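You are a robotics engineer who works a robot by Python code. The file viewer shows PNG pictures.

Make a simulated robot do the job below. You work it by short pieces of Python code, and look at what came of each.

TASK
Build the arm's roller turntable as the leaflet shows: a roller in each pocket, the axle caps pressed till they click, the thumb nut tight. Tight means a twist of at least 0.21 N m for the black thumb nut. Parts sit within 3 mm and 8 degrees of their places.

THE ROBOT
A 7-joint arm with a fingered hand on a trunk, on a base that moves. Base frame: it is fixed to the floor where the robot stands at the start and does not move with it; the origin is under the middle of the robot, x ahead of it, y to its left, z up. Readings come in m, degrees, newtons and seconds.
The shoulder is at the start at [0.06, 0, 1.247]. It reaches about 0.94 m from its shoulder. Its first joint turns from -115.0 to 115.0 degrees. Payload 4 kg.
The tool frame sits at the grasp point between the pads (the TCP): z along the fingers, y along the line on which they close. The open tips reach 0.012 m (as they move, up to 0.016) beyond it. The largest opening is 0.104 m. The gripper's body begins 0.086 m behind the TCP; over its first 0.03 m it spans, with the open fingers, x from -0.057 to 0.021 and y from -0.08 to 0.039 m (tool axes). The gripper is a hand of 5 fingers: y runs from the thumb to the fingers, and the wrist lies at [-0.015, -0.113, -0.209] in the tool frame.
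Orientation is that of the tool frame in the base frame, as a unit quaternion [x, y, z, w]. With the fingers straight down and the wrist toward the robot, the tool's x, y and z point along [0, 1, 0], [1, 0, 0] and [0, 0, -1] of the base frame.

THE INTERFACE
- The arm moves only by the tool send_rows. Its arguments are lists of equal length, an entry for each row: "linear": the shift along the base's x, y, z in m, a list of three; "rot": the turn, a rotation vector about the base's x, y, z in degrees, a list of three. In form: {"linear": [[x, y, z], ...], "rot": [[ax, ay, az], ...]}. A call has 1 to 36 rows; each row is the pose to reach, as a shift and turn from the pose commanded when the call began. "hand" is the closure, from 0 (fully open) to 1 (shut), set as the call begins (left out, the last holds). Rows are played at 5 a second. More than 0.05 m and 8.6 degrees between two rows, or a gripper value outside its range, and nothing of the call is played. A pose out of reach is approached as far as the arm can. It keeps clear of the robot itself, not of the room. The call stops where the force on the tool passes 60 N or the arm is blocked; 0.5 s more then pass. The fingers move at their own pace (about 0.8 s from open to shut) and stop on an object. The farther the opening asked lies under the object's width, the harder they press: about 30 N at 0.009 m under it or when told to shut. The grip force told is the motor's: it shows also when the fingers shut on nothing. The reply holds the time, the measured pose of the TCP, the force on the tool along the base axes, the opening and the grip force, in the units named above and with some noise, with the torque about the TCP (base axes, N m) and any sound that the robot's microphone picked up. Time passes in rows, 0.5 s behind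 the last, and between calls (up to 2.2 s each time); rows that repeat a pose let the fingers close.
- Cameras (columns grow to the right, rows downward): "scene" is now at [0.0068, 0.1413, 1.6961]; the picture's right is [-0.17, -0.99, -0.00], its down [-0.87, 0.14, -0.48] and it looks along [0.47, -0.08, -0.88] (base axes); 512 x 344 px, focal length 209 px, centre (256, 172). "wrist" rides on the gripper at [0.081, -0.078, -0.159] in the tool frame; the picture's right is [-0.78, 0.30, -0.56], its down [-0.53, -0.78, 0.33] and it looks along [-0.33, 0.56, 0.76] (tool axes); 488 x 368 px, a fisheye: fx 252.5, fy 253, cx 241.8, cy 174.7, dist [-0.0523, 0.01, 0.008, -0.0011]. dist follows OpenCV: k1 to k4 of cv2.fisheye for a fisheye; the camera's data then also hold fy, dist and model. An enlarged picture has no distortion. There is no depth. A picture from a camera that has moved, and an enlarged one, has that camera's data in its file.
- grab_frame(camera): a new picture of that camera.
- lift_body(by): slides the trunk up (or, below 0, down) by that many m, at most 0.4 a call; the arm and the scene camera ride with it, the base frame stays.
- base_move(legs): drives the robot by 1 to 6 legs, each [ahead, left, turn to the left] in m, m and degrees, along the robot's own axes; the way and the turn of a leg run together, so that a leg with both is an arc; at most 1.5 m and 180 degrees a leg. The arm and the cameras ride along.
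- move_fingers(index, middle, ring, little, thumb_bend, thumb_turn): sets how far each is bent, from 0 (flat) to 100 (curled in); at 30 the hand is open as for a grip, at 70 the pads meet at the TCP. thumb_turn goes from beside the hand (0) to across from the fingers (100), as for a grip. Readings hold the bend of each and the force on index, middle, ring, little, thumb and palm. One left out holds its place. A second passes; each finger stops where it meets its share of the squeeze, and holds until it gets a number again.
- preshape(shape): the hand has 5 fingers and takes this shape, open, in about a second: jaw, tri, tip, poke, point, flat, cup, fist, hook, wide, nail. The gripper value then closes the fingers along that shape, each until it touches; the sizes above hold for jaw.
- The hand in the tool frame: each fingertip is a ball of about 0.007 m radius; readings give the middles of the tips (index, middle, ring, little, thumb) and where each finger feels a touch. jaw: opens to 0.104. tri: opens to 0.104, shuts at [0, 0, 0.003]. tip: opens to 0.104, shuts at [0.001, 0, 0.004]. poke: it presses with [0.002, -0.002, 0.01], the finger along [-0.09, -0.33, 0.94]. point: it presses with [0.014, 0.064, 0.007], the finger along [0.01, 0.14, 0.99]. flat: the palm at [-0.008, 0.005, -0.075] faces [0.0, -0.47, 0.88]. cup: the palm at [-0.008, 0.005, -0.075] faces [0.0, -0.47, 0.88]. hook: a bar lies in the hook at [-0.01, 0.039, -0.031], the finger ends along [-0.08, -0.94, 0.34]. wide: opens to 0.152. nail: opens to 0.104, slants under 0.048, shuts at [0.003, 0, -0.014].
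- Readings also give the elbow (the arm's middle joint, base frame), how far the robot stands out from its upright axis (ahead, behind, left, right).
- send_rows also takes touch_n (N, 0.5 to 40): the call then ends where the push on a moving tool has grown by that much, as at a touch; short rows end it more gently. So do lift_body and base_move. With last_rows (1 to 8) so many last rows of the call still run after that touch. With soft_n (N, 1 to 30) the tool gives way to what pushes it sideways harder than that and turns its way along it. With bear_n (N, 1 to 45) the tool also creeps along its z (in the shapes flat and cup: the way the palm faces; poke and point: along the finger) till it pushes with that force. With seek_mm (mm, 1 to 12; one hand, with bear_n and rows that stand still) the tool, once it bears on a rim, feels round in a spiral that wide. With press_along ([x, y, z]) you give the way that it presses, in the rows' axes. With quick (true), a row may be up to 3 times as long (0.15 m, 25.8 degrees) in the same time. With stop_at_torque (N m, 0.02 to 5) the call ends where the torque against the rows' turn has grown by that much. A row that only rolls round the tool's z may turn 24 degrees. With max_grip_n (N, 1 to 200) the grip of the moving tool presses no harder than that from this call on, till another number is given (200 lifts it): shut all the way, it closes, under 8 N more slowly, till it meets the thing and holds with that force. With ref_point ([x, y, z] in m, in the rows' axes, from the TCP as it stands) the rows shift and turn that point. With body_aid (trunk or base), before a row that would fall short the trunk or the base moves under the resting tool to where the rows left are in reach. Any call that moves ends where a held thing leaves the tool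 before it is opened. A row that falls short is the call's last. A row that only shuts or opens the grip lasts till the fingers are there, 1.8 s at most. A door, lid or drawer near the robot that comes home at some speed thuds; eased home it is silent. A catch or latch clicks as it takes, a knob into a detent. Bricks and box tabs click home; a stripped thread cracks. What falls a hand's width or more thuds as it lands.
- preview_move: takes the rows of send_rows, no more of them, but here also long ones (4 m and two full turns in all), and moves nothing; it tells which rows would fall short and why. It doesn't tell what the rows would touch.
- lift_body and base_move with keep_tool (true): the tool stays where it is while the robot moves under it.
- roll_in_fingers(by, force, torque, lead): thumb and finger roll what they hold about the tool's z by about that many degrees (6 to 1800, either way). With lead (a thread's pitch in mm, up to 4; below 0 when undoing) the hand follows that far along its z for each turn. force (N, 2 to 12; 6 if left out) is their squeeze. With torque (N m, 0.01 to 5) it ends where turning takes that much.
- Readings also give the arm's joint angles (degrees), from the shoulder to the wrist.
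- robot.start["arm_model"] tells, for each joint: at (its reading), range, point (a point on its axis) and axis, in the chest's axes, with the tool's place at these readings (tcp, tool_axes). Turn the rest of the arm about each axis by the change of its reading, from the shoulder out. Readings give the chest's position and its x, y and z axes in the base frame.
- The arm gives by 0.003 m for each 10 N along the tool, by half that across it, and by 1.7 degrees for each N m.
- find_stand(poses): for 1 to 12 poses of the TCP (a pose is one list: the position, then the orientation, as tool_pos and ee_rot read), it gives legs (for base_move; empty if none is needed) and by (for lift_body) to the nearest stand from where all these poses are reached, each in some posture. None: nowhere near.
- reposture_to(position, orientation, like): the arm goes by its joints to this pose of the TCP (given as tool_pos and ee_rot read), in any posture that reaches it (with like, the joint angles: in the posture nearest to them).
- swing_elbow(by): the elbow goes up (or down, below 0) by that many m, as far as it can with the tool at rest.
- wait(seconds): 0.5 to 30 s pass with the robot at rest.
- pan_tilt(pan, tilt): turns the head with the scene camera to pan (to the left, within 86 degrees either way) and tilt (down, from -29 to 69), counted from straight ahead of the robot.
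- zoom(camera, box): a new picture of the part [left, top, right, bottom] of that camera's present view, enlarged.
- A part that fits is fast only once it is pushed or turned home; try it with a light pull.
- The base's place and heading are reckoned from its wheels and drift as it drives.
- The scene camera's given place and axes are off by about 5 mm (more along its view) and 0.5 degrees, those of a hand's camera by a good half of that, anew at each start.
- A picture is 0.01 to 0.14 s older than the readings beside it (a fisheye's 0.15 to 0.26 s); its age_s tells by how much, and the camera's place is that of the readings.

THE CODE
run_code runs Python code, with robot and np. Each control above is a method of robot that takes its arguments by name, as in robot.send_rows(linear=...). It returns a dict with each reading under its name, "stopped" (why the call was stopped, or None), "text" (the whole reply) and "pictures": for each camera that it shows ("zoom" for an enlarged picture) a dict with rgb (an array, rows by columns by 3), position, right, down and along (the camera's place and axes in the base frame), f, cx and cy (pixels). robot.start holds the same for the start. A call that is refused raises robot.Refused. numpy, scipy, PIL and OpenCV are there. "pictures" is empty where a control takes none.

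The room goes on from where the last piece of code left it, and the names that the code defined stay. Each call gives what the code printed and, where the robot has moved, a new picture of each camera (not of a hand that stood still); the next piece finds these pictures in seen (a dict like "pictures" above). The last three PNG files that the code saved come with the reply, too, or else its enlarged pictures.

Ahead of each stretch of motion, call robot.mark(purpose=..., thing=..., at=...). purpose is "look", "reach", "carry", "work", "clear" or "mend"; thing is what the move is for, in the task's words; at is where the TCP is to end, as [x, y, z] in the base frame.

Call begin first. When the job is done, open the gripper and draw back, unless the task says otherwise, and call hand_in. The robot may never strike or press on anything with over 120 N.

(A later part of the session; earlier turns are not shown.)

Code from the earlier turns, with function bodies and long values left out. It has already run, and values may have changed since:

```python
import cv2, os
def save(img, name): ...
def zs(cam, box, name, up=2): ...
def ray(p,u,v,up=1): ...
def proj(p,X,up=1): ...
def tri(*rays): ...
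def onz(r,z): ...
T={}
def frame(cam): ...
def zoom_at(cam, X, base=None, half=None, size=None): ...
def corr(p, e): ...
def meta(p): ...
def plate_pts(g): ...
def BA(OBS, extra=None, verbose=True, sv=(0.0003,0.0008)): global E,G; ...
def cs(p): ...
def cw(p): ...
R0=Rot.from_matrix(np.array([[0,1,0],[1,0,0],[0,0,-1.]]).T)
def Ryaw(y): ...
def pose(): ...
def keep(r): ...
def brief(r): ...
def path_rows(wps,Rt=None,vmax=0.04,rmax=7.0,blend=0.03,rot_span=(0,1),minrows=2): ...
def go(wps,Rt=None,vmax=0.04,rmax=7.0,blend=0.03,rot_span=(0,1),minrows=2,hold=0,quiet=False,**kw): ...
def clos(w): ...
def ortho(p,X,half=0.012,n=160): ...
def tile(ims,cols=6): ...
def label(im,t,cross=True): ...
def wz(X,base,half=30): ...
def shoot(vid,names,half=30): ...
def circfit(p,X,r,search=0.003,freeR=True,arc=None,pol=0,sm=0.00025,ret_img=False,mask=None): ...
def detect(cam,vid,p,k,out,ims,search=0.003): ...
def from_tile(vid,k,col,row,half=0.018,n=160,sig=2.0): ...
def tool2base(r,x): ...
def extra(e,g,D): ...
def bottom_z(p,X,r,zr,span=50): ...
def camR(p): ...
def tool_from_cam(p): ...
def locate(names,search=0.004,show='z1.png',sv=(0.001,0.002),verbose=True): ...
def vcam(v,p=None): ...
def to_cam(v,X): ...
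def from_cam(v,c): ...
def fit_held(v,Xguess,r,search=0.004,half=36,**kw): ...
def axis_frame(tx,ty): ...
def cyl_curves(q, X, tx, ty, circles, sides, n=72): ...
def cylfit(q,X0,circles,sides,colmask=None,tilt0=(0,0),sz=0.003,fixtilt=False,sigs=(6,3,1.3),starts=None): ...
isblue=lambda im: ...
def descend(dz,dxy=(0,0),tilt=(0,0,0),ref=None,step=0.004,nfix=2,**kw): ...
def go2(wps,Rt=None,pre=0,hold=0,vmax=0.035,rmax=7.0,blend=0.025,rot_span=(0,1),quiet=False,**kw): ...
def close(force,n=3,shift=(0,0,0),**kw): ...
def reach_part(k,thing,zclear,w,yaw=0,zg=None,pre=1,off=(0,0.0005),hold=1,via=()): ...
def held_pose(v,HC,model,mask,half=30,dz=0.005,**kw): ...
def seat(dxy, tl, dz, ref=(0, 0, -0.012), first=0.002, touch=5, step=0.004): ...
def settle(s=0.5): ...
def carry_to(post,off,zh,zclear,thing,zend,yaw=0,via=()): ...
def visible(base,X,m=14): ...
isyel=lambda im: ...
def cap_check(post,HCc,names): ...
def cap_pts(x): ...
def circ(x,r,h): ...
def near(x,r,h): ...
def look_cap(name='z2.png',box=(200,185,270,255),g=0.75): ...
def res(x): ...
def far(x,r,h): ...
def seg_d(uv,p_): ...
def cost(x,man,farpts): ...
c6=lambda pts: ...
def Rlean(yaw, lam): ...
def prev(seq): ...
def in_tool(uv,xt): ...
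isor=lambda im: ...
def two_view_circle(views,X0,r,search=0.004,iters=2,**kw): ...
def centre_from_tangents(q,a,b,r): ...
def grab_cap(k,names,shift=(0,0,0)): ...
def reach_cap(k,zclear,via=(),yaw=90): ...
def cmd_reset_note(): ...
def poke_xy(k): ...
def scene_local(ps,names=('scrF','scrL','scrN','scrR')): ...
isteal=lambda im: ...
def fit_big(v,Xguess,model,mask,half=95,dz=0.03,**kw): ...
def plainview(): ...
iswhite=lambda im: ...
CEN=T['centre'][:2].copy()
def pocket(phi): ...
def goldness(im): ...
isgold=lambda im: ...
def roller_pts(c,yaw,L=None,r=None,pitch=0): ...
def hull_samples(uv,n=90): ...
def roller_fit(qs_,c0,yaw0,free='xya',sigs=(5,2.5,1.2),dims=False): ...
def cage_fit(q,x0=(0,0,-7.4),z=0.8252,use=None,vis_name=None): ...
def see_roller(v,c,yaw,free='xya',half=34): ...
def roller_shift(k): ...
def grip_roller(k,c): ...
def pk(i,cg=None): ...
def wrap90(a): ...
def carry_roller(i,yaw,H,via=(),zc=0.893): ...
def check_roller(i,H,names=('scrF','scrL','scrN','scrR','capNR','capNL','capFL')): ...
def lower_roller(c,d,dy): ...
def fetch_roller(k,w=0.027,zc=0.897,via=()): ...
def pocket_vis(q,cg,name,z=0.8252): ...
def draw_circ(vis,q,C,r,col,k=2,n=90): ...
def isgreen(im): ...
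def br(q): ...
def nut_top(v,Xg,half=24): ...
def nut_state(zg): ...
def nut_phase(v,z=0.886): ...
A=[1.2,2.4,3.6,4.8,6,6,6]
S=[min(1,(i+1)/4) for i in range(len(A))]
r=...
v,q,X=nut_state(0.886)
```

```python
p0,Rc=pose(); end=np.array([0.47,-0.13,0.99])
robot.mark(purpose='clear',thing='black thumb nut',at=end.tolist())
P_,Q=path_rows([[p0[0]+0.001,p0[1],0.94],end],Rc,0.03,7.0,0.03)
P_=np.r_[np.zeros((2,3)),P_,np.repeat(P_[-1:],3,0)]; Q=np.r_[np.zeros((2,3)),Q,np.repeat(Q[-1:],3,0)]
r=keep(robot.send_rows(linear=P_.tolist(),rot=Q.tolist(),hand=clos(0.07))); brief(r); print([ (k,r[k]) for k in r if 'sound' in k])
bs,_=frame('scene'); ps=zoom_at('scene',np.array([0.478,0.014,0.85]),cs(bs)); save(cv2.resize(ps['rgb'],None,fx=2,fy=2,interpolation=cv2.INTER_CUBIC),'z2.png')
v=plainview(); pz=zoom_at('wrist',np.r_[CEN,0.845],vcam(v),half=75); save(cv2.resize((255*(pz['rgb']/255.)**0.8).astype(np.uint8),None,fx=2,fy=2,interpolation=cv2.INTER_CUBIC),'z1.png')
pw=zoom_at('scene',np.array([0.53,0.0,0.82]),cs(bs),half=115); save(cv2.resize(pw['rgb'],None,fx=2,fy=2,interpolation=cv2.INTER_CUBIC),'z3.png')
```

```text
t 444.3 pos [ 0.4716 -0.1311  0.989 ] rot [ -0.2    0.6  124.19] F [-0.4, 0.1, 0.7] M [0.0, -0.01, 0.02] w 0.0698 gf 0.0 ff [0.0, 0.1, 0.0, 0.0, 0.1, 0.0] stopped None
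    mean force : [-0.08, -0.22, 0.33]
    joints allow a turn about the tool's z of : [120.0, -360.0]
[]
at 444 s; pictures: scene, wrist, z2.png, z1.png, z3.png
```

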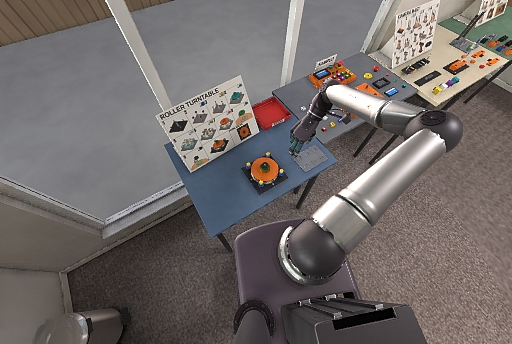

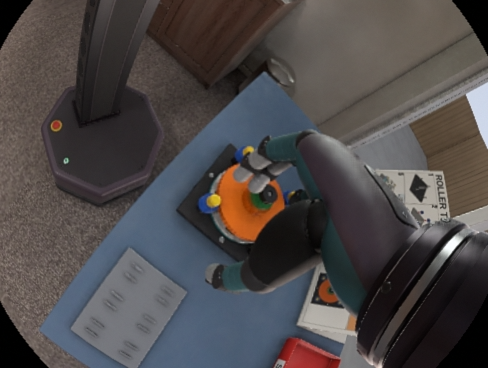

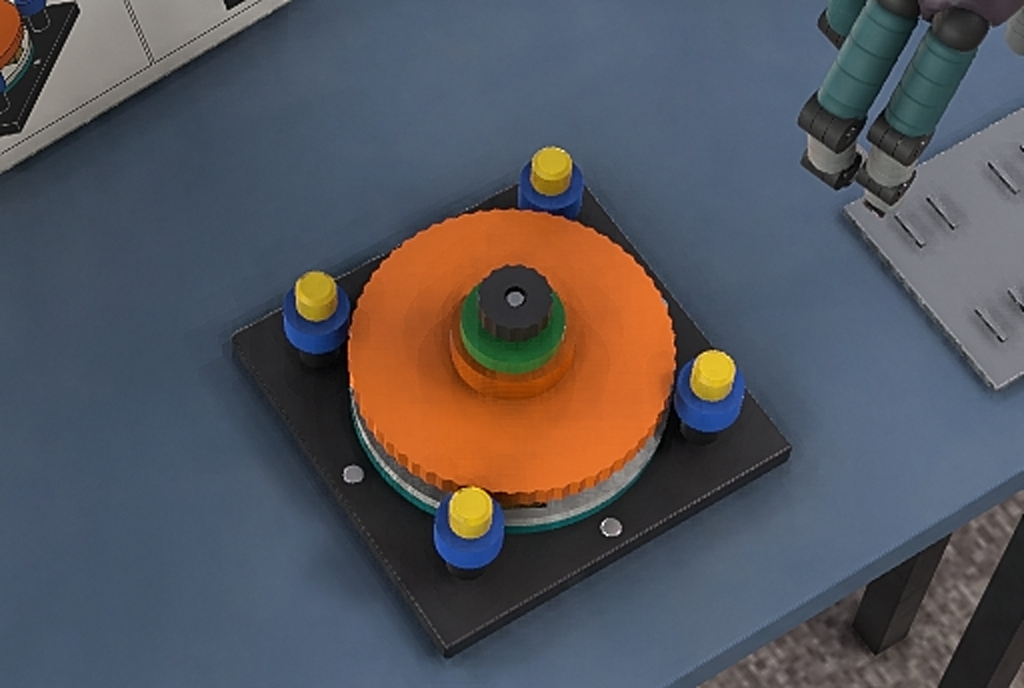

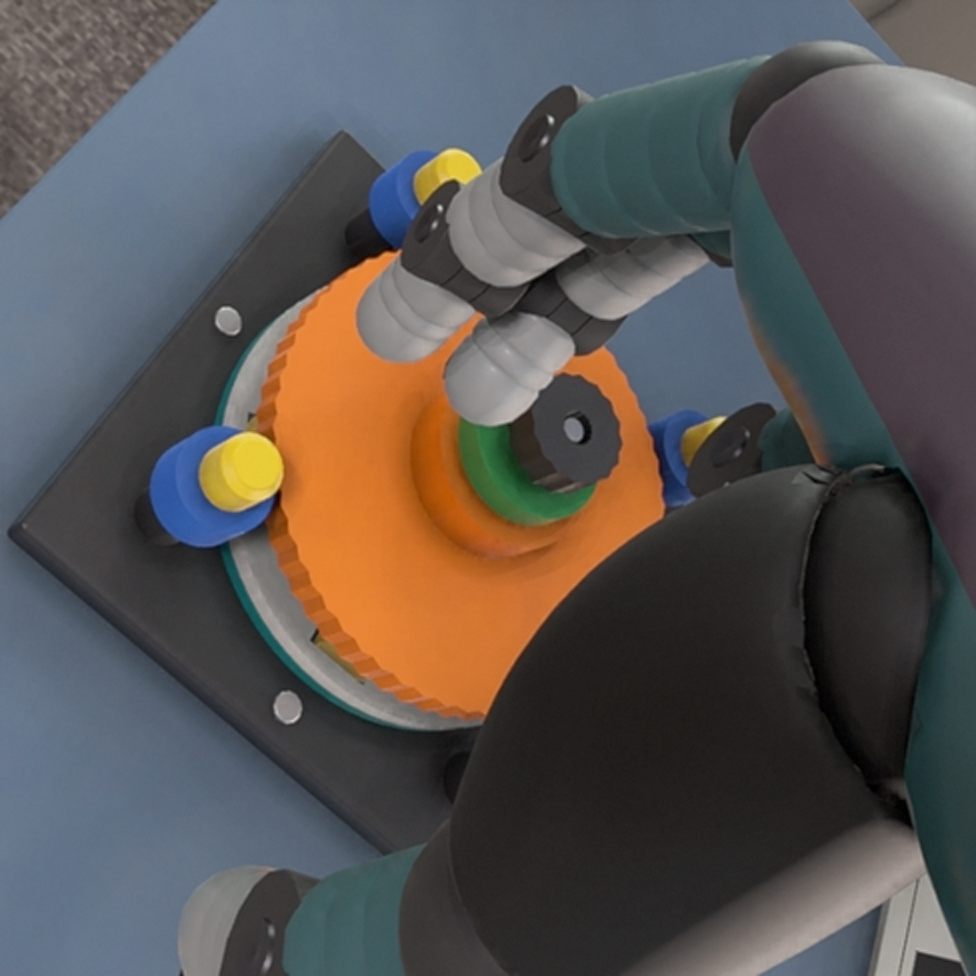

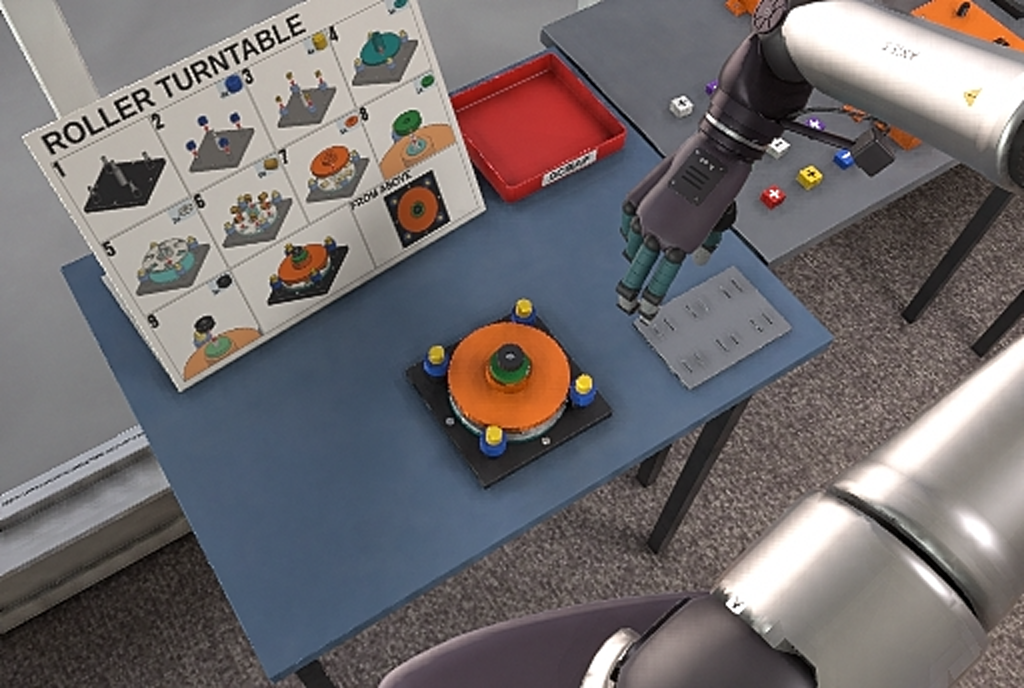

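```python
qs=scene_local(ps,('scrL','scrN','scrR'))
for nm,C,r_ in [('nut',np.r_[CEN,0.886],0.0137),('washer',np.r_[CEN,0.871],0.02),('orange',np.r_[CEN,0.8466],0.0637)]+[(k,np.r_[T[k][:2],0.8622],0.008) for k in ('postNL','postFL','postFR','postNR')]:
    Xn,rr,_=circfit(qs,C,r_,search=0.002); print(nm,((Xn-C)[:2]*1000).round(1),round(rr*1000,1))
s0=robot.start['pictures']['scene']; s1=bs
save(np.hstack([ortho(s0,np.array([0.62,-0.05,0.8022]),0.5,600),ortho(s1,np.array([0.62,-0.05,0.8022]),0.5,600)]).astype(np.uint8),'z1.png')
```

```text
scene offset [-0.1507  0.1216  0.    ] [0.1307 0.3165 0.    ]
nut [-0. -0.] 13.9
washer [-0.2  0.3] 19.9
orange [ 1.  -0.3] 63.6
postNL [ 0.1 -0.4] 8.0
postFL [ 0.4 -0.1] 8.0
postFR [0.1 0.3] 8.1
postNR [-0.2 -0.1] 8.1
at 444 s; pictures: z1.png
```

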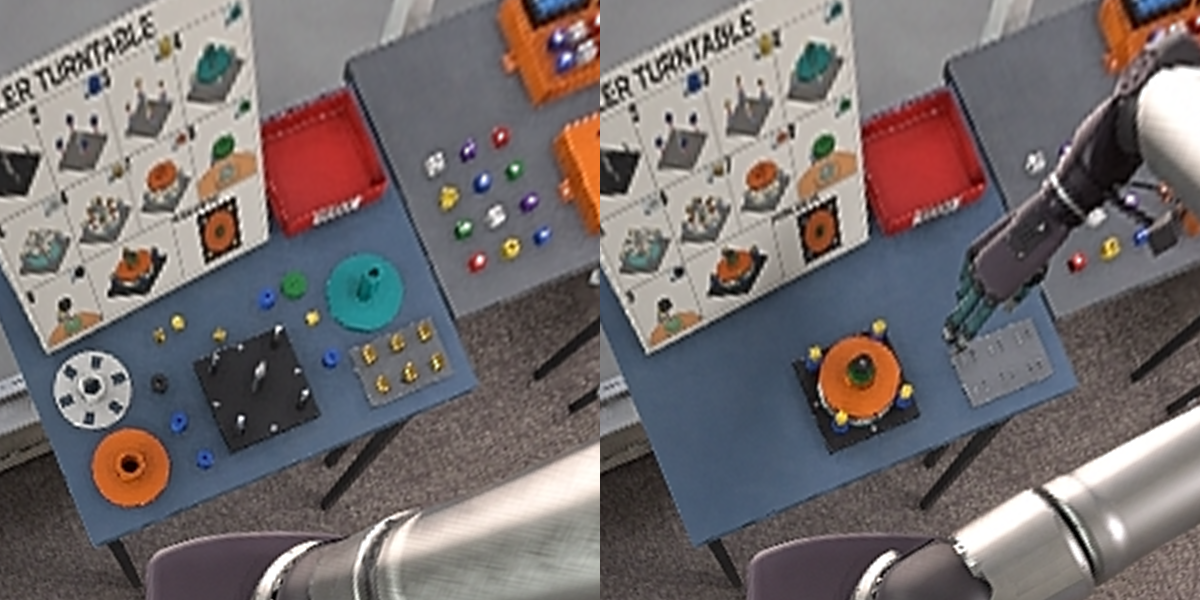

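Request:
hand_in()

```text
Handed in.
```

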